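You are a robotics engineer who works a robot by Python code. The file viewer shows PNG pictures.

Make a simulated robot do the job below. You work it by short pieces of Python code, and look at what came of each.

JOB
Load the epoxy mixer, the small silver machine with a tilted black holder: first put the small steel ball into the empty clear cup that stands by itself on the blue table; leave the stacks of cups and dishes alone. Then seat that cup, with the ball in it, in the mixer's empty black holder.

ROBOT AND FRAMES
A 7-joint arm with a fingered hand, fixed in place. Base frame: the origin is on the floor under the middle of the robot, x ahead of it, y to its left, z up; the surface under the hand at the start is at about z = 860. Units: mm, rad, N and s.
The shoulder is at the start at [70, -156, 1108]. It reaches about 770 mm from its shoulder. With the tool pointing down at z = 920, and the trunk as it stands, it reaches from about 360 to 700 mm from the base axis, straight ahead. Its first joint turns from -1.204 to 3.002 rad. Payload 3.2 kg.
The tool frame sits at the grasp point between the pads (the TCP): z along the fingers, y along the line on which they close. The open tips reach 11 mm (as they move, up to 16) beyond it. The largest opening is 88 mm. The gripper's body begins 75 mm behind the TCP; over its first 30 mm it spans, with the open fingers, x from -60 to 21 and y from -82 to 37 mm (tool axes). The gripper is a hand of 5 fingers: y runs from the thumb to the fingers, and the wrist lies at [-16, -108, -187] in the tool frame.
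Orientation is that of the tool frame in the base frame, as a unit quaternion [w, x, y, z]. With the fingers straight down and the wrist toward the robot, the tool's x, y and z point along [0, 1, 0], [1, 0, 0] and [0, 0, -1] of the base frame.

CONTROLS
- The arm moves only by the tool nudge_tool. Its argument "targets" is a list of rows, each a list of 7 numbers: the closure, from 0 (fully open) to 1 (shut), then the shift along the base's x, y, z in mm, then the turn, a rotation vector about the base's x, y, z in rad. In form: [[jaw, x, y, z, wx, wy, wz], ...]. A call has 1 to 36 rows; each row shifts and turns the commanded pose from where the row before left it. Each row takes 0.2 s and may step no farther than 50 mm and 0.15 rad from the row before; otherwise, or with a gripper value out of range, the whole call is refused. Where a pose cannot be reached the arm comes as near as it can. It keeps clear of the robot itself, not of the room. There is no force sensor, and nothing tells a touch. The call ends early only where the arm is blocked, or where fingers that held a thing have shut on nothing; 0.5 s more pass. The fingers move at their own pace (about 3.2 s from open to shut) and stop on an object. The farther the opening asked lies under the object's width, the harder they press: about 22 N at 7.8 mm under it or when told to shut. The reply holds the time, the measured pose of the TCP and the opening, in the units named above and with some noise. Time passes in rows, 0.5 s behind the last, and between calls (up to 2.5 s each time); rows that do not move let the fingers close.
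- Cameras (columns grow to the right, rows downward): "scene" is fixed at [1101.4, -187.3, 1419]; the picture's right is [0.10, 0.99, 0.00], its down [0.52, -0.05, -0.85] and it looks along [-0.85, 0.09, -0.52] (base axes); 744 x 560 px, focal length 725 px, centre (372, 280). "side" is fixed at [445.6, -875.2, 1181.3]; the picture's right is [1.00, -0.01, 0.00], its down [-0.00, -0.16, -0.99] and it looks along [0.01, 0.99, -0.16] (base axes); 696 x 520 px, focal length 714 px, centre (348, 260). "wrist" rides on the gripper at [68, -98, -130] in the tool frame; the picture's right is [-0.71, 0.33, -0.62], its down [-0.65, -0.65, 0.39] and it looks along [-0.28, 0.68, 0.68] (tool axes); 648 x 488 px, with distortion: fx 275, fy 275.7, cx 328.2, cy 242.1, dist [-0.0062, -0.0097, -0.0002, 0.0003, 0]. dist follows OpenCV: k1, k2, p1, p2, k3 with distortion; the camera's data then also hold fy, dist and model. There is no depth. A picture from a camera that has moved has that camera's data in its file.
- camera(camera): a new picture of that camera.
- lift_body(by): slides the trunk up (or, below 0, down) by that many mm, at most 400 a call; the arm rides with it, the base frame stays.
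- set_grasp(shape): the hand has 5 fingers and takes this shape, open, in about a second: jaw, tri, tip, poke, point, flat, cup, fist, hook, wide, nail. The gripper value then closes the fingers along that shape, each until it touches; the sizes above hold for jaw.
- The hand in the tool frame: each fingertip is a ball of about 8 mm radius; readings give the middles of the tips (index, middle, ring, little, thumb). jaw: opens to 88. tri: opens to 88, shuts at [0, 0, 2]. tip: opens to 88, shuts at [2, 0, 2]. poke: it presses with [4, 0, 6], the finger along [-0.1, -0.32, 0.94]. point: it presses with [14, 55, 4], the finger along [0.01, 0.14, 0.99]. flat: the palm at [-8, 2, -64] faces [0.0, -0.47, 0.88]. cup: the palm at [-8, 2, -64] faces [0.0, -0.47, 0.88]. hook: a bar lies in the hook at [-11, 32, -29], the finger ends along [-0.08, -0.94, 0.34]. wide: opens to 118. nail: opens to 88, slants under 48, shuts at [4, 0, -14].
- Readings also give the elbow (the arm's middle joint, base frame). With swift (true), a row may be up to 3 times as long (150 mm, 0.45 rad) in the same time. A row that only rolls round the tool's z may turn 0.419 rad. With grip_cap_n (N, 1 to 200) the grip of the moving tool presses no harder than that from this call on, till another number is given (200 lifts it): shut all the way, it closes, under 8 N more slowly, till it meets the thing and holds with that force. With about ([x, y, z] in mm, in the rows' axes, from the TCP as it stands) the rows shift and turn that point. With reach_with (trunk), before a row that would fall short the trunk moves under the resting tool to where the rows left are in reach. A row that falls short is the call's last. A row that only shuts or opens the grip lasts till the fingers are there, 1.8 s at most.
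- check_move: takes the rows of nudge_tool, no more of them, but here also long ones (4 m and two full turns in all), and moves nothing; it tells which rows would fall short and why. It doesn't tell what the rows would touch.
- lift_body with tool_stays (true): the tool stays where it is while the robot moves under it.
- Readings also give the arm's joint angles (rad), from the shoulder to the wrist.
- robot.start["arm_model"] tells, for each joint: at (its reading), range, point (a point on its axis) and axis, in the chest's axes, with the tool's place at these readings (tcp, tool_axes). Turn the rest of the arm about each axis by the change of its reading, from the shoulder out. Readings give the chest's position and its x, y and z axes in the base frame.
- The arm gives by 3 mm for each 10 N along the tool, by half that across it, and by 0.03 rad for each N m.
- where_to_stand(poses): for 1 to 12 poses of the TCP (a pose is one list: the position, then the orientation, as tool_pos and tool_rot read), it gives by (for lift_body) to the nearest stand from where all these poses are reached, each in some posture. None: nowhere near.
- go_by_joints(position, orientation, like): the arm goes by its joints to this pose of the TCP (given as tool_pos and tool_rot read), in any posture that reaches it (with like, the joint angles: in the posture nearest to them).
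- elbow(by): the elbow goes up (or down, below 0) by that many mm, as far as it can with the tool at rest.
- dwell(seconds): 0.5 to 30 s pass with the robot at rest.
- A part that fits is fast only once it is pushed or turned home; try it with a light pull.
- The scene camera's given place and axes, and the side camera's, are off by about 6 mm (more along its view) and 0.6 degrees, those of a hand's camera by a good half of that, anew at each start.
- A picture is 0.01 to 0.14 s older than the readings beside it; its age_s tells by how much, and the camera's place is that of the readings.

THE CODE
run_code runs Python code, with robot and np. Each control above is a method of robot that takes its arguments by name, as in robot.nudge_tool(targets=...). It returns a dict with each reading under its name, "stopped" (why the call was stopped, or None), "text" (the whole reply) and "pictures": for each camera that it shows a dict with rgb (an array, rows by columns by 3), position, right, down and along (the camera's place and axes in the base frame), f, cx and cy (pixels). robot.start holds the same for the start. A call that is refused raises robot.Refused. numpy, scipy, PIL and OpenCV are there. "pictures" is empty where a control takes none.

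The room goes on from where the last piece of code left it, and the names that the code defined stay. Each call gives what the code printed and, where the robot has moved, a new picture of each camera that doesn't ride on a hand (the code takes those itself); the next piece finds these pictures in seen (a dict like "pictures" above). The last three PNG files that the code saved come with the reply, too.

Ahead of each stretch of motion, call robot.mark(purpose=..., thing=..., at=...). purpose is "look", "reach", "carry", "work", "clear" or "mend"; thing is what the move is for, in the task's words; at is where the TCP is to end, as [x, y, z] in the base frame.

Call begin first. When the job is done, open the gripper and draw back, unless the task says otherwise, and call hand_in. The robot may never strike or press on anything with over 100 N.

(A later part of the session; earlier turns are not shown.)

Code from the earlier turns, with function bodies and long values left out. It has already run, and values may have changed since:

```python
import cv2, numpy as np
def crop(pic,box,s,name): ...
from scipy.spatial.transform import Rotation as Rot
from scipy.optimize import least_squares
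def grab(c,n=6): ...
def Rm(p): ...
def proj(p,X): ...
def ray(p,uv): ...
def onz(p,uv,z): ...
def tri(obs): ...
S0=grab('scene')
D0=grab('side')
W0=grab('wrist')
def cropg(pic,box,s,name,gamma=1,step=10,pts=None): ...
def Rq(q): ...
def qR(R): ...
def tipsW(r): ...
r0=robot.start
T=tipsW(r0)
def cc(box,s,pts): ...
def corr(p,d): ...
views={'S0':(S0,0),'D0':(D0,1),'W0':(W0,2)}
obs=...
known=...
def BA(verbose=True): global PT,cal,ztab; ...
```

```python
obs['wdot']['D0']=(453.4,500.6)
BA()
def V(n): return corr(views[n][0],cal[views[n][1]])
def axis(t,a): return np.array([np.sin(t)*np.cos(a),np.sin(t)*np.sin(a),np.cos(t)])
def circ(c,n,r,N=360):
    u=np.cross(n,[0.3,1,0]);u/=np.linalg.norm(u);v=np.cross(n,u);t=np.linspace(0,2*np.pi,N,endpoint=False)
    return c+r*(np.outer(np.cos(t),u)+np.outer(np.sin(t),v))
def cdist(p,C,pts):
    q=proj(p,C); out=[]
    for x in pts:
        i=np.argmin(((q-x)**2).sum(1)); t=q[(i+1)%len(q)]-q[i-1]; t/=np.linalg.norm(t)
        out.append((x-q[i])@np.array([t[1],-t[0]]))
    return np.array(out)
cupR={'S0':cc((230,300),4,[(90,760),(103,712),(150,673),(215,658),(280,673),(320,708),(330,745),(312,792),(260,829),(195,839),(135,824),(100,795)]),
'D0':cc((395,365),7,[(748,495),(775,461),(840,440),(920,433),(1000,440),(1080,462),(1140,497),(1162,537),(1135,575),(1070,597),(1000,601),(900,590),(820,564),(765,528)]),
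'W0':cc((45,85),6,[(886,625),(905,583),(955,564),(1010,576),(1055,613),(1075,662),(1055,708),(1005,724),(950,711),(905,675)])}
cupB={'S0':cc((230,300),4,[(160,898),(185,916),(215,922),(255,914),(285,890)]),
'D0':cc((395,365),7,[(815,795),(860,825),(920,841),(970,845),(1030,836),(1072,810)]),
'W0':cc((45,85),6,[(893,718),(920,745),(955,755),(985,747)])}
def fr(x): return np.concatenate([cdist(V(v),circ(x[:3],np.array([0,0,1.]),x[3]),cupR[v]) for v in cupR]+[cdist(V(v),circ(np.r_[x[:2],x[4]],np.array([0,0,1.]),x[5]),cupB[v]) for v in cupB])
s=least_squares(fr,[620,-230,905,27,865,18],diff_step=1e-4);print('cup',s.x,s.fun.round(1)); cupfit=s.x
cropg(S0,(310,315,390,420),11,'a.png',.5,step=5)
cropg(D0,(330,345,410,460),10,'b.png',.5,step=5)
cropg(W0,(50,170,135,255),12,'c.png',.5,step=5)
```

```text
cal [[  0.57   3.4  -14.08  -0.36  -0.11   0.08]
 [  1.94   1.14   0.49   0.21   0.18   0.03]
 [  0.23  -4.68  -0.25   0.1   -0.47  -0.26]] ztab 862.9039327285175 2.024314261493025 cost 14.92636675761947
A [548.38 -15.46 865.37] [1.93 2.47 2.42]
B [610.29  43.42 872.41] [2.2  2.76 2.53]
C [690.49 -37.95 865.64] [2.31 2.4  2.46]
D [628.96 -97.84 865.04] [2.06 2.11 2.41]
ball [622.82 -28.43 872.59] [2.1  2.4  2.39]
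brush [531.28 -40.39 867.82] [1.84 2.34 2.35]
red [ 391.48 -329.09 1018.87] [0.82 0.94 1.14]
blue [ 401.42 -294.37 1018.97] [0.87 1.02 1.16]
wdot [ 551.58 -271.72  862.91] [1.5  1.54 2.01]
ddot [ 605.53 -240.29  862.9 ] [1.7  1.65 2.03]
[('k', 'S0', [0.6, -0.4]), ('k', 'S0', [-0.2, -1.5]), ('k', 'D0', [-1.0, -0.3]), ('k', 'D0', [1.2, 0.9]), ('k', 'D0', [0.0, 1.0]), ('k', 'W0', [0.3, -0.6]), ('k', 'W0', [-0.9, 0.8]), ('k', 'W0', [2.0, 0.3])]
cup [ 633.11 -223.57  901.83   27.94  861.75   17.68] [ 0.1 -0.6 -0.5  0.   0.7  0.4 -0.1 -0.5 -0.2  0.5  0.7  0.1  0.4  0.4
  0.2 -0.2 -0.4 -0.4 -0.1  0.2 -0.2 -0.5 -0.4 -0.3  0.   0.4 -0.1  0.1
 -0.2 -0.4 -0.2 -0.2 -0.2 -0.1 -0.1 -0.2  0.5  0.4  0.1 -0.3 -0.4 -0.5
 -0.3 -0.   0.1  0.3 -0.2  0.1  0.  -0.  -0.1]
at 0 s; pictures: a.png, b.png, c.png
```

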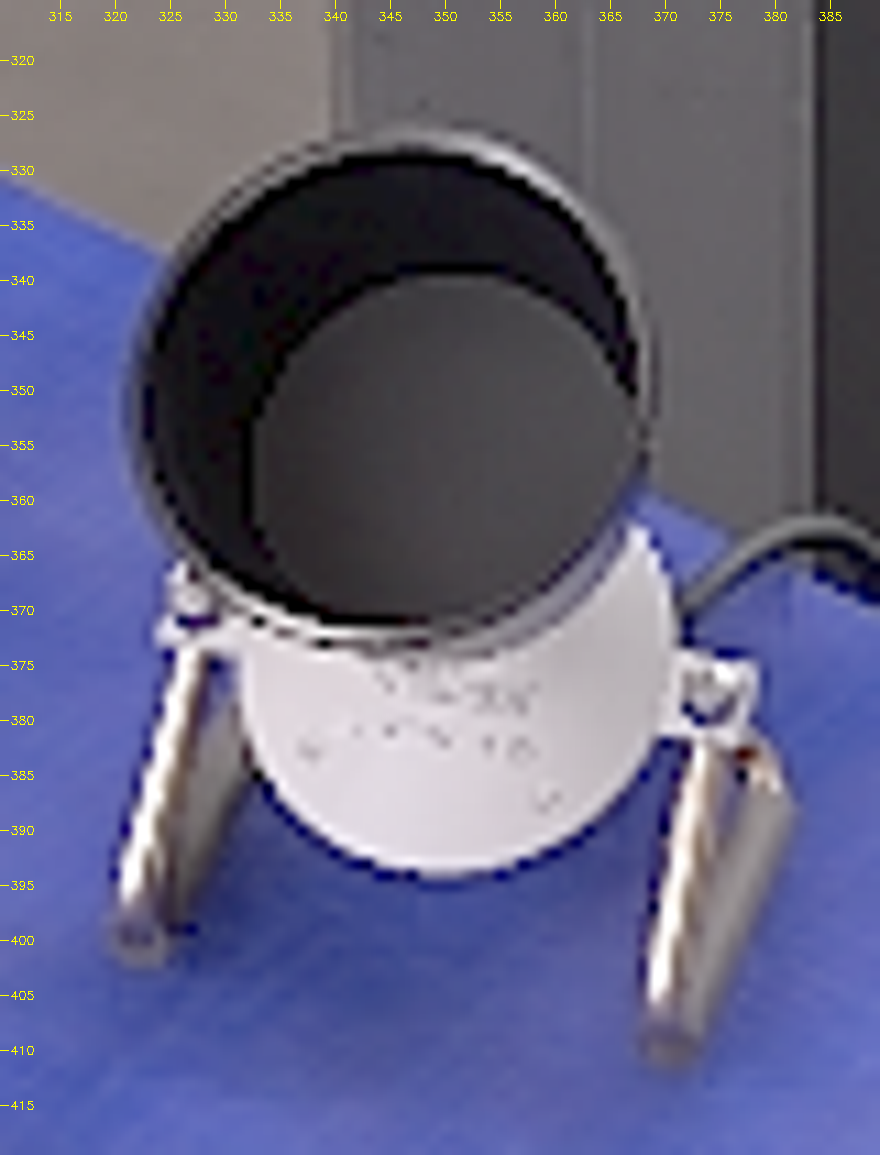

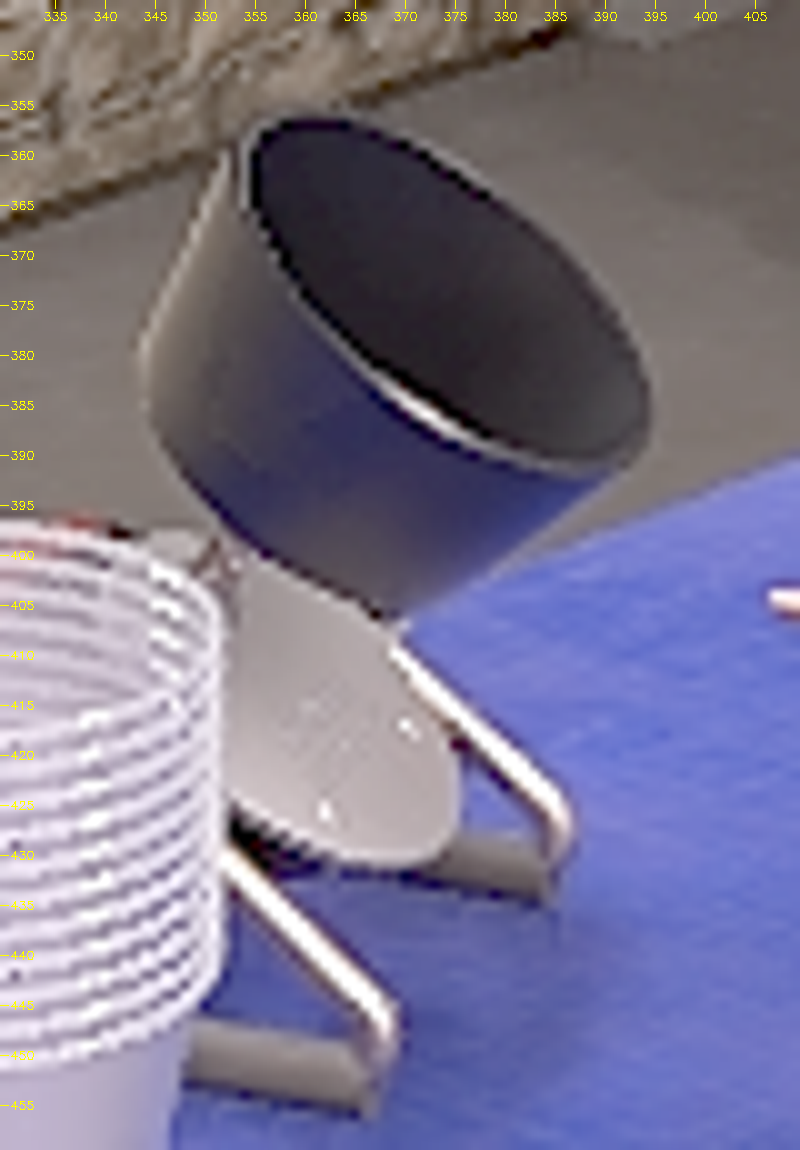

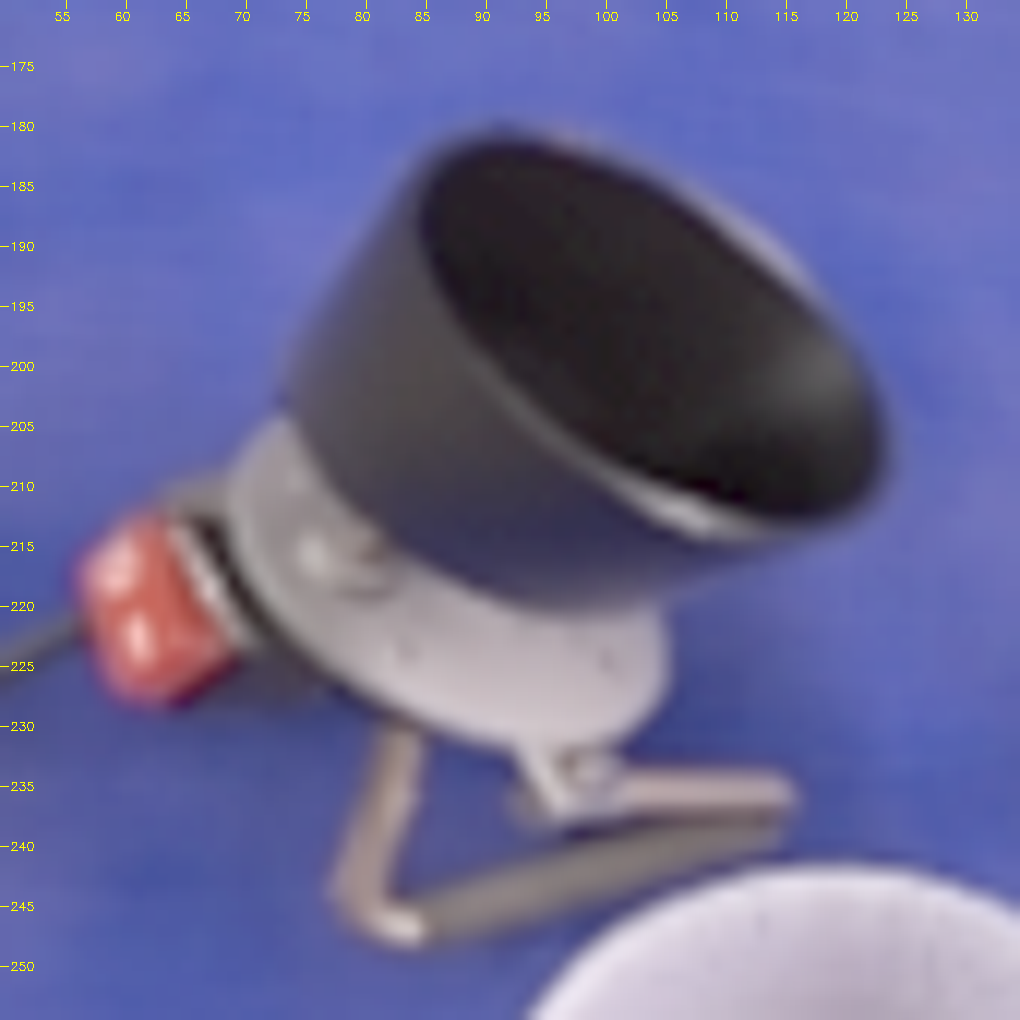

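```python
holR={'S0':cc((310,315),11,[(143,400),(165,300),(230,210),(320,160),(410,147),(510,172),(590,238),(632,320),(638,410),(600,520),(530,590),(440,627),(360,627),(270,600),(195,540),(155,470)]),
'D0':cc((330,345),10,[(248,175),(268,130),(320,118),(400,137),(490,190),(580,270),(635,355),(643,420),(610,460),(550,462),(480,438),(400,387),(320,317),(265,240)]),
'W0':cc((50,170),12,[(418,215),(445,160),(510,137),(600,155),(700,205),(800,295),(865,390),(878,460),(845,512),(780,522),(700,500),(600,450),(500,365),(440,285)])}
holB={'S0':cc((310,315),11,[(253,470),(272,390),(320,325),(385,287),(455,275),(530,290),(590,335),(625,385),(262,535),(290,590)])}
def fh(x):
    n=axis(x[3],x[4])
    return np.concatenate([cdist(V(v),circ(x[:3],n,x[5]),holR[v]) for v in holR]+[cdist(V(v),circ(x[:3]-n*x[6],n,x[7]),holB[v]) for v in holB])
s=least_squares(fh,[480,-150,950,.7,-.3,24,27,20],diff_step=1e-4);print('holder',s.x,np.degrees(s.x[3:5]),s.fun.round(1)); hol=s.x
print(np.sqrt(np.diag(np.linalg.inv(s.jac.T@s.jac)))*.4*np.array([1,1,1,57,57,1,1,1]))
f1=tri([(V('S0'),cc((310,315),11,[(140,950)])[0]),(V('D0'),cc((330,345),10,[(368,1095)])[0])]);f2=tri([(V('S0'),cc((310,315),11,[(668,1052)])[0]),(V('D0'),cc((330,345),10,[(548,888)])[0])])
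print(f1,f2,np.degrees(np.arctan2(*(f2[0]-f1[0])[[1,0]]))-90)
print('stack',tri([(V('S0'),(278,332)),(V('D0'),(322,408)),(V('W0'),(119,262))]))
print('dishes',tri([(V('S0'),(592,519)),(V('D0'),(528,353)),(V('W0'),(107,64))]))
print('brush end',onz(V('S0'),(389,517),866))
print('edge',onz(V('S0'),(0,177),862),onz(V('S0'),(744,540),862))
b=PT['ball']
for v,d in(('S0',12.6),('D0',10.2)): print((b-V(v)['position'])@V(v)['along']*d/V(v)['f'])
```

```text
holder [ 485.35 -152.68  944.21    0.64   -0.39   25.01   26.24   19.98] [ 36.75 -22.12] [-0.2 -0.4 -0.5 -0.2  0.1  0.3  0.5  0.3  0.1 -0.5 -0.5 -0.2  0.5  0.7
  0.5  0.1 -0.1  0.1  0.1 -0.2 -0.2 -0.5 -0.6 -0.3 -0.2 -0.1 -0.2 -0.
 -0.3 -0.4 -0.4 -0.  -0.1  0.1  0.1  0.5  0.5  0.4 -0.   0.1  0.4  0.3
  0.3 -0.   0.1 -0.  -0.1 -0.   0.1  0.1  0.3 -0.  -0.  -0.3]
[0.11 0.12 0.12 0.33 0.54 0.08 1.19 0.24]
(array([ 476.5 , -180.07,  866.43]), [array([ 0.1, -0.2]), array([0.2, 0.2])]) (array([ 498.41, -126.85,  866.61]), [array([ 0. , -0.1]), array([0.1, 0.1])]) -22.371255536054562
stack (array([ 431.89, -225.56,  934.57]), [array([0.6, 0.4]), array([-0.1, -0.7]), array([0.5, 0.6])])
dishes (array([701.64,  51.08, 903.69]), [array([ 0.7, -0.5]), array([-1. ,  0.9]), array([ 1.1, -0.3])])
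brush end [ 649.39 -124.38  866.  ]
edge [-235.81 -764.15  862.  ] [707.41 201.13 862.  ]
12.518867141706478
12.662666721235647
at 0 s; pictures: none, as the robot has not moved
```

```python
Rdown=np.array([[0,1,0],[1,0,0],[0,0,-1.]]).T
def Rz(a): return Rot.from_rotvec([0,0,a]).as_matrix()
az=np.radians(-22.3); tilt=np.radians(36.75)
kax=np.array([-np.sin(az),np.cos(az),0])
Rcup=Rz(az)@Rdown; Rins=Rot.from_rotvec(kax*tilt).as_matrix()@Rcup
n=axis(tilt,az)
def longrows(p,R,wps):
    rows=[]
    for j,q,Q in wps:
        rows.append([j,*(np.array(q)-p),*Rot.from_matrix(Q@R.T).as_rotvec()]); p=np.array(q,float);R=Q
    return [[float(x) for x in r] for r in rows]
wps=[(.7,[623,-28,930],Rdown),(.7,[623,-28,878],Rdown),(.7,[623,-28,940],Rdown),(.7,[633,-224,940],Rcup),(.7,[633,-224,890],Rcup),(.7,[633,-224,980],Rcup),(.7,hol[:3]+n*55,Rins),(.7,hol[:3]+n*10,Rins),(.7,hol[:3]+n*100,Rins)]
c=robot.check_move(targets=longrows(np.array(r0['tool_pos']),Rq(r0['tool_rot']),wps)); print(c)
```

```text
{'stopped': None, 'text': "would fall short: row 1, 2, 3, 4 (row 1: the arm would meet the robot's body; short by 387.0 mm and 0.0 rad; another posture of the arm reaches the last pose; with reach_with the robot looks for a place from which the rows are in reach)\nfingertips at the last pose, as now bent (base frame): [[582.0, -181.0, 995.0], [574.0, -199.0, 991.0], [569.0, -216.0, 995.0], [569.0, -236.0, 1013.0], [500.0, -158.0, 1055.0]]", 'would fall short': "row 1, 2, 3, 4 (row 1: the arm would meet the robot's body; short by 387.0 mm and 0.0 rad; another posture of the arm reaches the last pose; with reach_with the robot looks for a place from which the rows are in reach)", 'fingertips at the last pose, as now bent (base frame)': [[582.0, -181.0, 995.0], [574.0, -199.0, 991.0],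 [569.0, -216.0, 995.0], [569.0, -236.0, 1013.0], [500.0, -158.0, 1055.0]], 'pictures': {}}
at 0 s; pictures: scene, side
```

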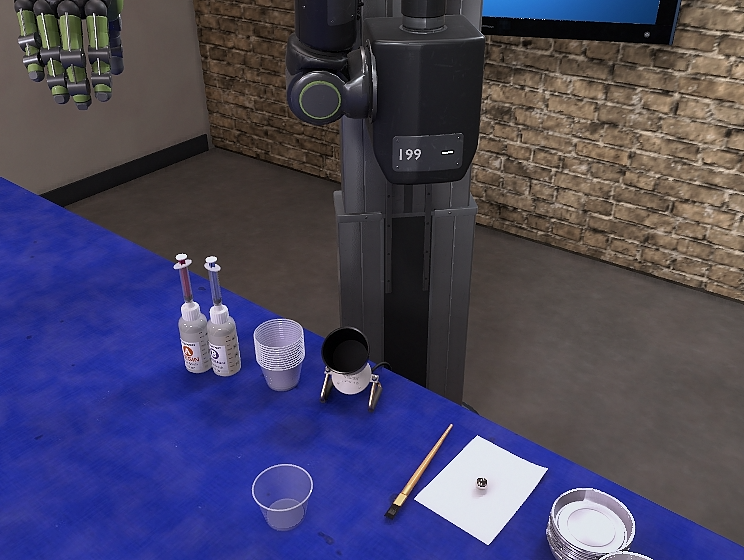

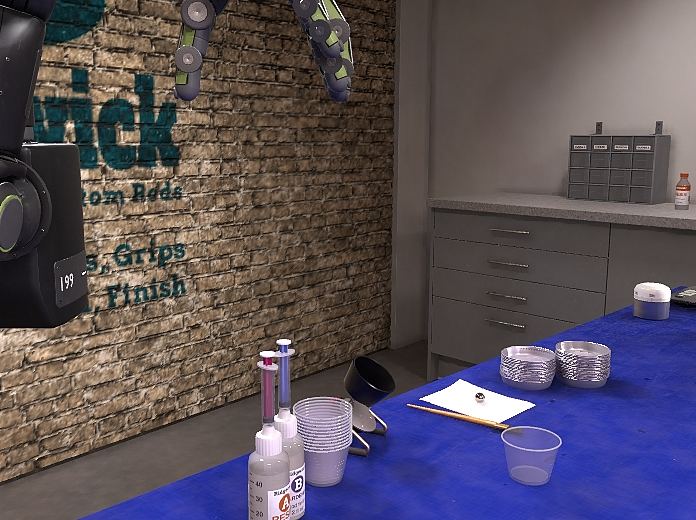

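```python
am=r0['arm_model']; q0=np.array(am['at']); PTS=np.array(am['point']); AX=np.array(am['axis']); RG=np.array(am['range'])
def fk(q,chest=np.array(r0['chest position'])):
    R=np.eye(3);t=np.zeros(3);pts=[]
    for i in range(7):
        pts.append(R@PTS[i]+t)
        Ri=Rot.from_rotvec(AX[i]/np.linalg.norm(AX[i])*(q[i]-q0[i])).as_matrix()
        t=t+R@(PTS[i]-Ri@PTS[i]);R=R@Ri
    return R@np.array(am['tcp'])+t+chest,R@np.array(am['tool_axes']).T,np.array(pts)+chest
def ik(p,R,qs,q2=None):
    def f(q):
        a,B,_=fk(q); r=np.r_[a-p,300*Rot.from_matrix(B@R.T).as_rotvec(),.5*(q-qs)]
        return r if q2 is None else np.r_[r,50*(q[1]-q2)]
    s=least_squares(f,np.clip(qs,RG[:,0]+1e-3,RG[:,1]-1e-3),bounds=(RG[:,0],RG[:,1])); return s.x,np.linalg.norm(s.fun[:6])
for q2 in (0,.2,.4,.6):
    q=q0.copy();print('q2',q2)
    for j,p,R in [wps[i] for i in(0,1,4,6,7)]:
        q,e=ik(np.array(p,float),R,q,q2);print(q,round(e,1),fk(q)[2][3])
for mid in ([520,-330,1100],[560,-280,1060],[500,-372,1150],[600,-250,1050]):
    c=robot.check_move(targets=longrows(np.array(r0['tool_pos']),Rq(r0['tool_rot']),[(.3,mid,Rdown)]+wps)); print(mid,c['text'].split('\n')[0])
print(robot.where_to_stand(poses=[[*map(float,p),*map(float,qR(R))] for j,p,R in wps])['text'])
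```

```text
q2 0
[ 2.33 -0.    0.35  1.39 -0.88 -0.46  0.88] 0.0 [ 266.8  -144.96 1259.75]
[ 2.21 -0.    0.35  1.38 -1.11 -0.4   1.08] 0.0 [ 284.08 -145.11 1234.18]
[ 2.27  0.   -0.13  1.38 -0.34 -0.29  0.64] 0.0 [ 277.37 -158.76 1245.24]
[ 2.48  0.   -0.11  1.29  0.07 -1.19  0.27] 0.0 [ 242.99 -158.   1286.75]
[ 2.53 -0.   -0.08  1.49  0.05 -1.04  0.3 ] 0.0 [ 233.96 -156.92 1295.1 ]
q2 0.2
[ 2.23  0.2   0.59  1.39 -1.29 -0.62  1.04] 0.0 [ 278.05 -188.61 1240.08]
[ 2.11  0.2   0.6   1.38 -1.48 -0.58  1.19] 0.0 [ 292.88 -188.67 1213.1 ]
[ 2.27  0.2   0.07  1.38 -0.96 -0.39  1.04] 0.0 [ 273.17 -202.26 1243.48]
[ 2.48  0.2   0.12  1.29 -0.25 -1.21  0.45] 0.0 [ 240.48 -200.91 1283.28]
[ 2.53  0.2   0.11  1.49 -0.26 -1.05  0.49] 0.0 [ 232.03 -201.17 1291.08]
q2 0.4
[ 2.03  0.4   0.94  1.39 -1.64 -0.85  1.08] 0.0 [ 289.32 -230.46 1197.93]
[ 1.9   0.4   0.96  1.38 -1.79 -0.81  1.16] 0.0 [ 299.06 -230.5  1169.05]
[ 2.23  0.4   0.3   1.38 -1.34 -0.55  1.19] 0.0 [ 268.27 -244.09 1229.02]
[ 2.43  0.4   0.38  1.29 -0.57 -1.28  0.62] 0.0 [ 240.81 -242.1  1266.59]
[ 2.48  0.4   0.31  1.49 -0.56 -1.12  0.67] 0.0 [ 231.82 -243.66 1274.97]
q2 0.6
[ 1.6   0.53  1.56  1.4  -2.07 -1.17  0.97] 0.9 [ 296.99 -257.03 1113.82]
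[ 1.48  0.53  1.57  1.39 -2.18 -1.11  1.  ] 0.9 [ 296.62 -255.74 1085.72]
[ 2.13  0.6   0.58  1.38 -1.62 -0.73  1.22] 0.0 [ 262.74 -282.55 1200.33]
[ 2.29  0.6   0.71  1.29 -0.9  -1.41  0.77] 0.0 [ 244.7  -279.95 1233.74]
[ 2.38  0.6   0.56  1.49 -0.86 -1.24  0.82] 0.0 [ 233.6  -282.72 1245.41]
[520, -330, 1100] would fall short: row 2 (row 2: the arm would meet the robot's body; short by 80.0 mm and 0.0 rad; another posture of the arm reaches the last pose; with reach_with the robot looks for a place from which the rows are in reach)
[560, -280, 1060] every row is in reach
[500, -372, 1150] would fall short: row 2 (row 2: the arm would meet the robot's body; short by 104.0 mm and 0.0 rad; another posture of the arm reaches the last pose; with reach_with the robot looks for a place from which the rows are in reach)
[600, -250, 1050] every row is in reach
by: 0.0
at 0 s; pictures: scene, side
```

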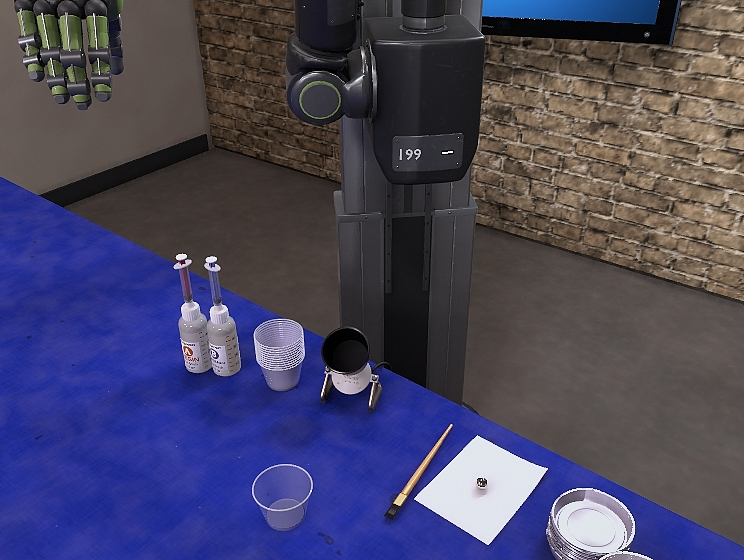

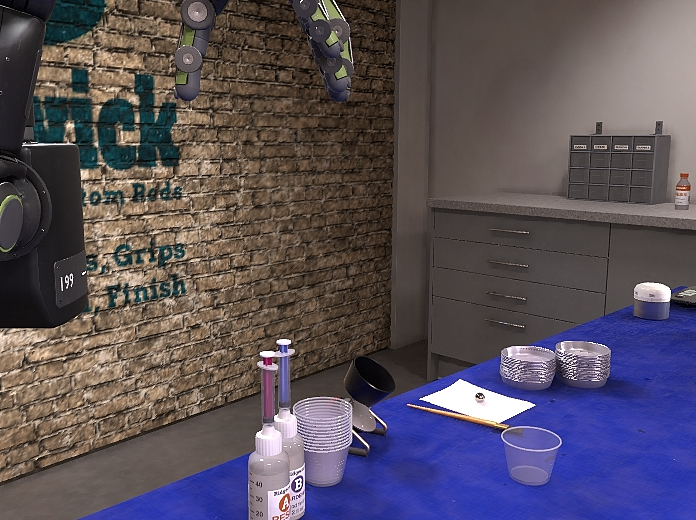

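```python
from scipy.interpolate import CubicSpline
from scipy.special import comb
cmd={'p':np.array(r0['tool_pos'],float),'R':Rq(r0['tool_rot']),'j':0.}
def ease(t): return t*t*(3-2*t)
def bez(C,N,e=ease):
    C=np.array(C,float);k=len(C)-1;t=np.linspace(0,1,500)
    B=sum(comb(k,i)*((1-t)**(k-i)*t**i)[:,None]*C[i] for i in range(k+1))
    s=np.r_[0,np.cumsum(np.linalg.norm(np.diff(B,axis=0),axis=1))]
    u=e(np.arange(1,N+1)/N); return np.c_[[np.interp(u*s[-1],s,B[:,i]) for i in range(3)]].T,u
def slerp(A,B,u): return Rot.from_rotvec(Rot.from_matrix(B@A.T).as_rotvec()*u).as_matrix()@A
log=[]
def go(wps,**k):
    global last
    rows=longrows(cmd['p'],cmd['R'],wps)
    r=robot.nudge_tool(targets=rows,**k); last=r; log.append(r)
    cmd.update(j=wps[-1][0],p=np.array(wps[-1][1],float),R=wps[-1][2])
    print(r['text']); print('cmd',cmd['p'],'rot err',Rot.from_matrix(Rq(r['tool_rot'])@cmd['R'].T).as_rotvec()*57.3); return r
def chk(wps): print(robot.check_move(targets=longrows(cmd['p'],cmd['R'],wps))['text'])
robot.mark(purpose='reach',thing='small steel ball',at=[623,-28,878])
r=robot.set_grasp(shape='tri'); print(r['text'])
pts,u=bez([cmd['p'],[600,-350,1040],[623,-110,1010],[623,-28,925]],16)
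w1=[(.65*min(1,(i+1)/14),p,Rdown) for i,p in enumerate(pts)]
print(pts,np.linalg.norm(np.diff(pts,axis=0),axis=1).max()); chk(w1+wps[1:])
```

```text
time: 0.9
tool_pos: [397.1, -372.8, 1221.2]
tool_rot: [-0.001, 0.707, 0.707, 0.0]
finger_gap: 87.9
shape: tri
fingertips: [[10.6, 49.2, -1.6], [-9.5, 51.6, 2.9], [-28.4, -4.7, -43.8], [-42.5, -7.3, -47.7], [0.5, -52.8, 1.7]]
joint angles: [2.958, -0.176, -1.059, 1.527, 0.803, -1.34, -1.061]
elbow: [128.1, -133.4, 1346.9]
trunk travel left (down, up): [-733.0, 107.0]
chest position: [-1.0, -0.8, 1106.9]
chest axes: [[1.0, 0.0, -0.0002], [0.0, 1.0, 0.0014], [0.0002, -0.0014, 1.0]]
[[ 401.25 -372.05 1216.85]
 [ 414.06 -370.07 1205.42]
 [ 433.79 -365.62 1187.76]
 [ 458.87 -357.18 1165.12]
 [ 487.37 -342.98 1139.  ]
 [ 516.95 -321.51 1111.14]
 [ 545.05 -292.28 1083.37]
 [ 569.43 -256.31 1057.19]
 [ 588.84 -215.94 1033.33]
 [ 603.08 -174.11 1011.74]
 [ 612.66 -133.74  991.92]
 [ 618.46  -97.41  973.35]
 [ 621.47  -67.4   955.96]
 [ 622.68  -45.43  940.58]
 [ 622.98  -32.34  929.31]
 [ 623.    -28.    925.  ]] 50.752163692100325
every row is in reach
fingertips at the last pose, as now bent (base frame): [[582.0, -181.0, 995.0], [574.0, -199.0, 991.0], [550.0, -210.0, 1063.0], [546.0, -222.0, 1067.0], [500.0, -158.0, 1054.0]]
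at 1 s; pictures: scene, side
```

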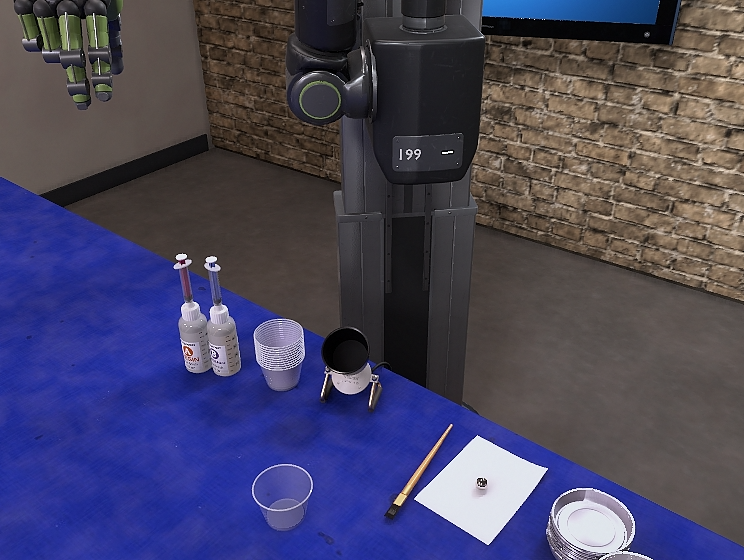

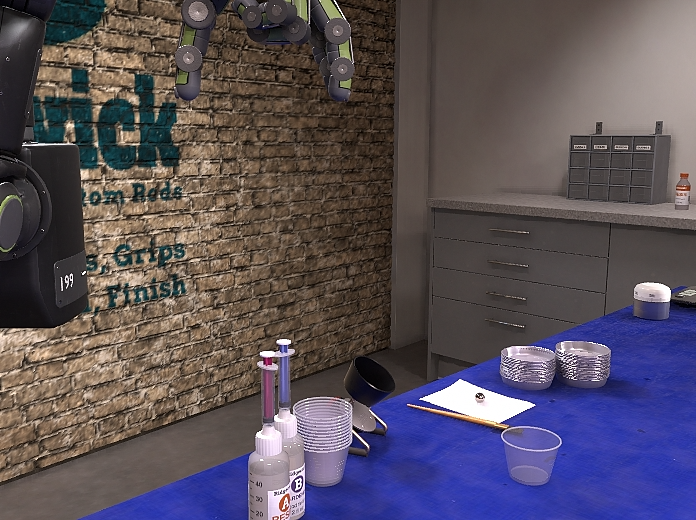

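```python
pts,u=bez([cmd['p'],[600,-350,1040],[623,-90,1010],[623,-28,908]],18)
w1=[(.72*min(1,(i+1)/15),p,Rdown) for i,p in enumerate(pts)]
c=robot.check_move(targets=longrows(cmd['p'],cmd['R'],w1+wps[1:]))['text'];print(c)
assert c.startswith('every')
r1=go(w1)
S1=grab('scene');D1=grab('side');W1=grab('wrist')
views.update(S1=(S1,0),D1=(D1,1),W1=(W1,2))
T1=tipsW(r1);print(T1)
X=np.r_[T1,[PT[k] for k in PT]]
cropg(S1,(410,380,560,550),7,'a.png',.8,pts=proj(V('S1'),X))
cropg(D1,(410,300,550,430),8,'b.png',.8,pts=proj(V('D1'),X))
cropg(W1,(150,190,400,440),5,'c.png',.8,pts=proj(V('W1'),X))
```

```text
every row is in reach
fingertips at the last pose, as now bent (base frame): [[582.0, -181.0, 995.0], [574.0, -199.0, 991.0], [550.0, -210.0, 1063.0], [546.0, -222.0, 1067.0], [500.0, -158.0, 1054.0]]
time: 6.3
tool_pos: [624.8, -27.5, 910.0]
tool_rot: [-0.002, 0.707, 0.707, -0.001]
finger_gap: 24.9
shape: tri
fingertips: [[8.8, 19.7, 3.2], [-9.3, 20.1, 3.3], [-28.6, -3.9, -47.0], [-41.7, -7.0, -53.2], [-0.5, -21.6, 2.5]]
joint angles: [2.351, -0.286, 0.065, 1.393, -0.089, -0.307, 0.379]
elbow: [262.1, -86.5, 1253.0]
joints allow a turn about the tool's z of: [0.0, -1.396]
trunk travel left (down, up): [-733.0, 107.0]
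chest position: [1.7, -0.1, 1106.3]
chest axes: [[1.0, 0.0, -0.0009], [0.0, 1.0, 0.0005], [0.0009, -0.0005, 1.0]]
cmd [623. -28. 908.] rot err [0.08 0.24 0.  ]
[[644.49 -18.7  906.73]
 [644.89 -36.8  906.6 ]
 [621.1  -56.17 956.98]
 [618.03 -69.28 963.17]
 [603.19 -28.   907.59]]
at 6 s; pictures: scene, side, a.png, b.png, c.png
```

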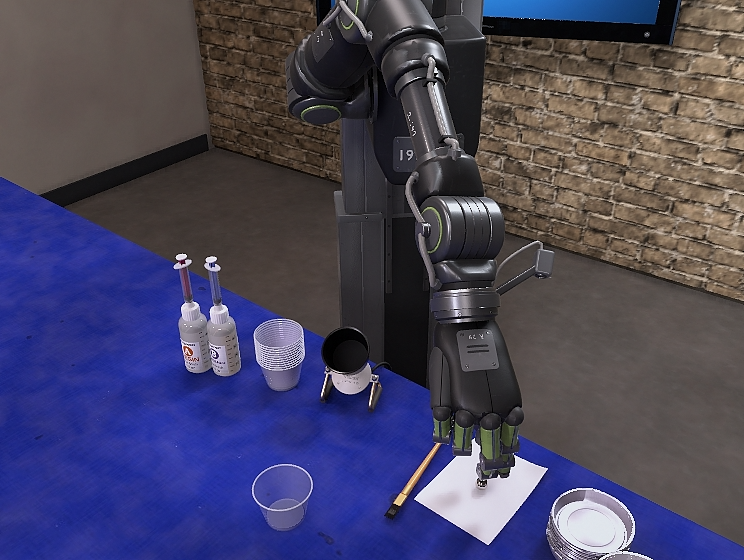

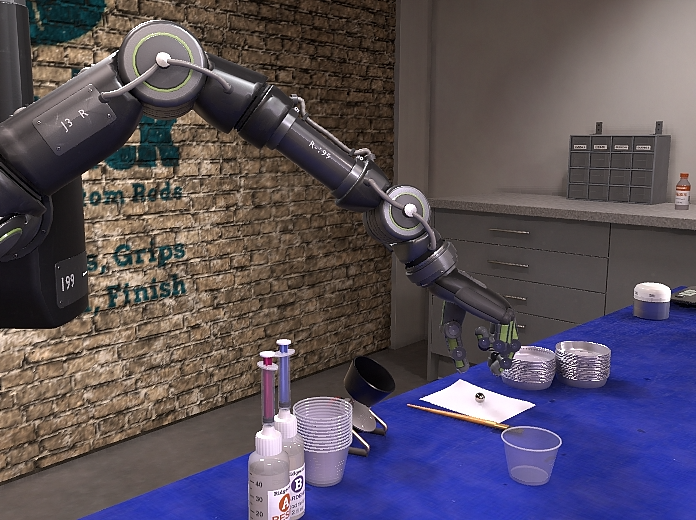

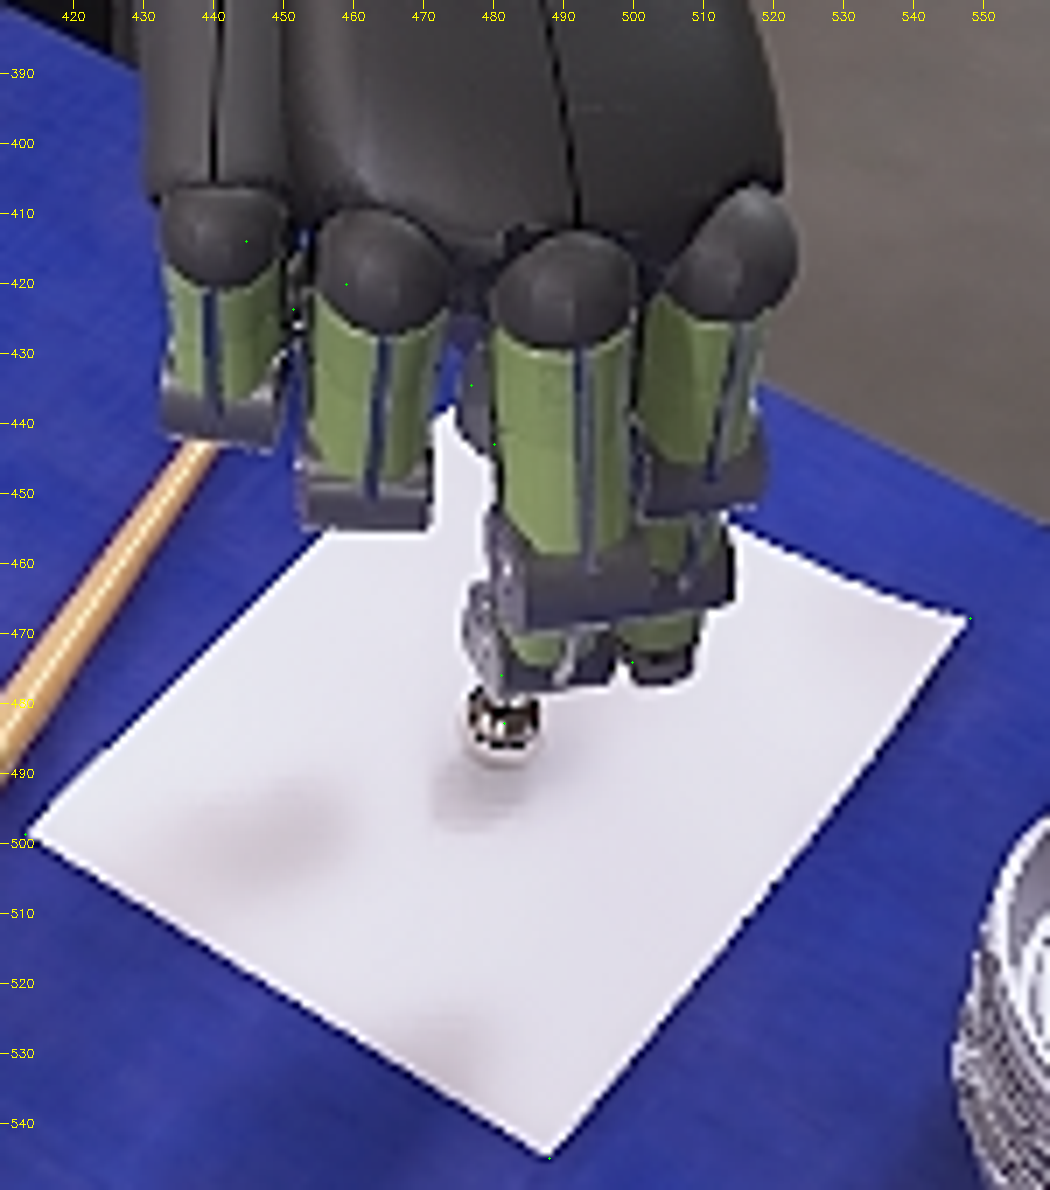

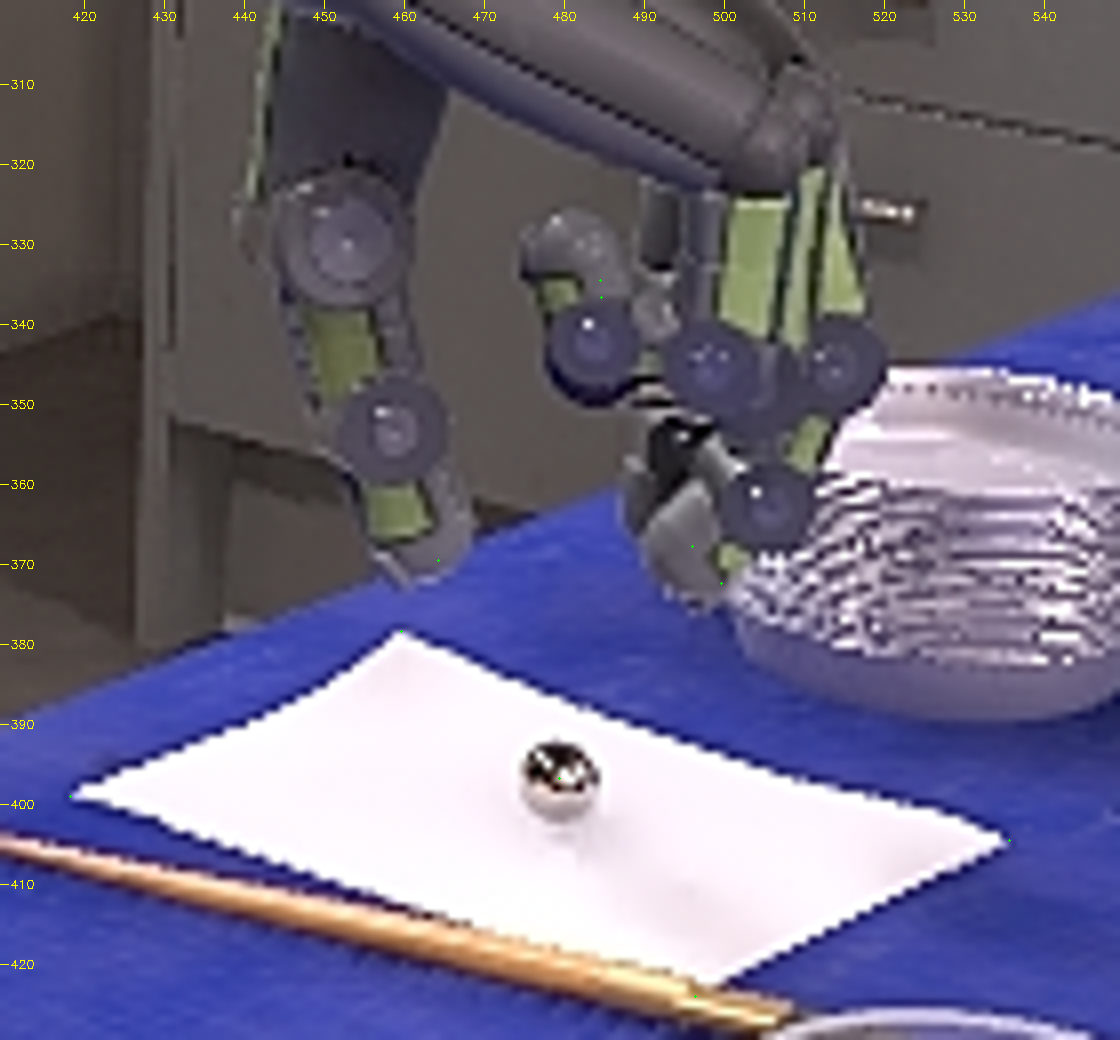

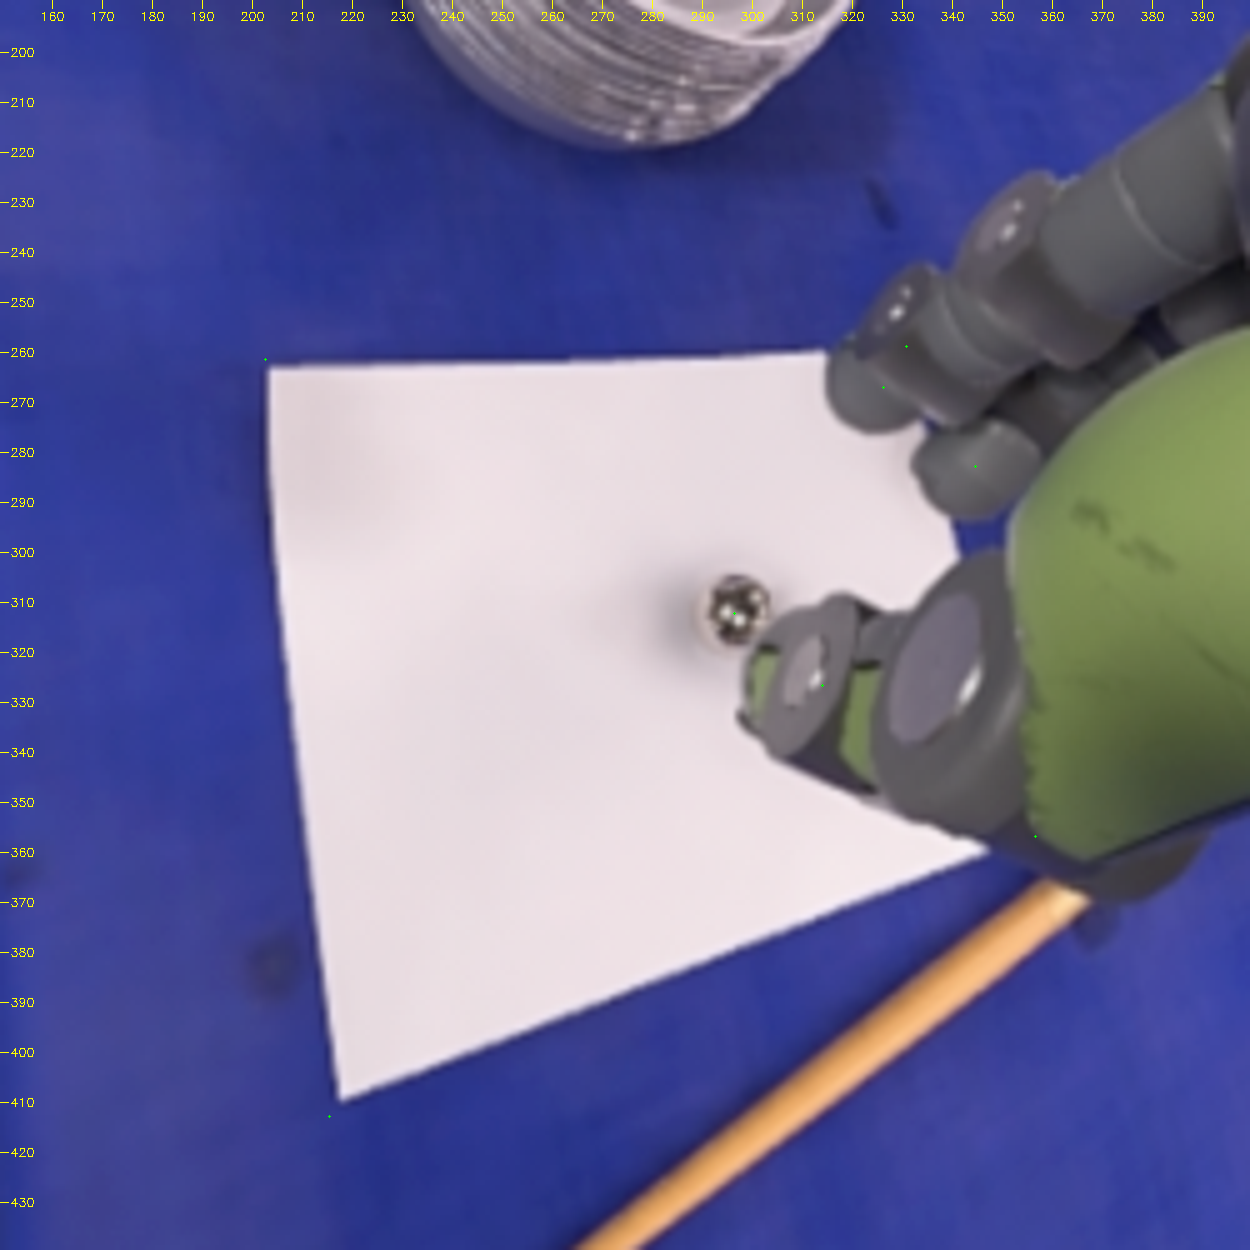

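```python
obs['A']['W1']=(217.6,410.0);obs['B']['W1']=(203.2,262.8);obs['ball']['W1']=(296.4,312.6)
obs['spot2']={'S0':(491.6,438.5),'W1':(204,383),'W0':(55.5,131)}
obs['spot3']={'D0':(551.6,400.5),'W1':(326,230.5),'W0':(144.8,107.3)}
known+=[('W1',T1[0],(325.2,265.8),1),('W1',T1[1],(344.2,283.2),1),('D1',T1[4],(462.2,366.1),.7),('D1',T1[1],(496.8,369.1),1),('D1',T1[3],(480.6,331.4),1),('S1',T1[4],(482.4,437.4),1),('S1',T1[0],(503.1,469.6),1.5)]
BA()
print((W0['position']-r0['tool_pos'])@Rq(r0['tool_rot']),(W1['position']-r1['tool_pos'])@Rq(r1['tool_rot']))
print(fk(np.array(r1['joint angles']),np.array(r1['chest position']))[0], fk(q0)[0])
X=np.r_[T1,[PT[k] for k in PT]]
def sph(p,c,r,N=40):
    d=c-p['position'];return proj(p,circ(c,d/np.linalg.norm(d),r,N))
def ov(v,T,b): return np.concatenate([sph(V(v),t,8) for t in T]+[sph(V(v),b,6.35)])
cropg(S1,(450,410,530,500),12,'a.png',.8,pts=ov('S1',T1,PT['ball']))
cropg(D1,(435,315,530,410),12,'b.png',.8,pts=ov('D1',T1,PT['ball']))
cropg(W1,(0,0,648,488),2,'c.png',.8,step=50,pts=proj(V('W1'),X))
```

```text
cal [[  0.23   3.88 -16.72  -0.56  -0.14   0.55]
 [  0.48  -1.55  -2.82  -0.2    0.39   0.03]
 [ -0.3   -5.18   0.76  -0.14  -0.23  -0.36]] ztab 860.4860162145861 0.646661567881965 cost 23.991151877254204
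A [550.86 -17.52 861.31] [0.49 0.47 0.66]
B [612.62  41.8  867.45] [0.5  0.49 0.69]
C [693.15 -40.51 861.72] [0.6  0.62 0.73]
D [ 631.06 -100.43  861.39] [0.8  0.62 0.98]
ball [625.11 -30.78 868.52] [0.48 0.46 0.59]
brush [533.4  -42.37 863.78] [0.59 0.65 0.73]
red [ 391.99 -330.67 1017.46] [0.53 0.59 0.52]
blue [ 402.1  -295.91 1017.45] [0.51 0.56 0.52]
wdot [ 552.89 -274.73  860.52] [0.72 0.62 0.63]
ddot [ 607.15 -243.43  860.45] [0.69 0.61 0.64]
spot2 [558.56  -2.68 861.06] [0.49 0.48 0.8 ]
spot3 [718.45 -23.13 860.56] [0.65 0.57 0.72]
[('k', 'S0', [0.8, -0.7]), ('k', 'S0', [0.7, 0.1]), ('k', 'S0', [-0.2, 0.8]), ('k', 'S0', [-0.5, -1.9]), ('k', 'D0', [-0.9, -0.7]), ('k', 'D0', [1.0, 1.3]), ('k', 'D0', [-0.3, 1.0]), ('k', 'D0', [-0.2, -0.7]), ('k', 'W0', [-1.0, -0.9]), ('k', 'W0', [-0.1, -1.0]), ('k', 'W0', [-1.3, 0.5]), ('k', 'W0', [1.3, 0.9]), ('k', 'W1', [0.5, 0.8]), ('k', 'W1', [-0.1, -0.6]), ('k', 'D1', [1.7, 0.0]), ('k', 'S1', [-0.6, 0.9]), ('k', 'S1', [-1.5, -0.6])]
[  65.88  -97.98 -129.67] [  67.18  -99.35 -129.78]
[625.42 -25.35 910.78] [ 395.5 -370.3 1221.3]
at 6 s; pictures: a.png, b.png, c.png
```

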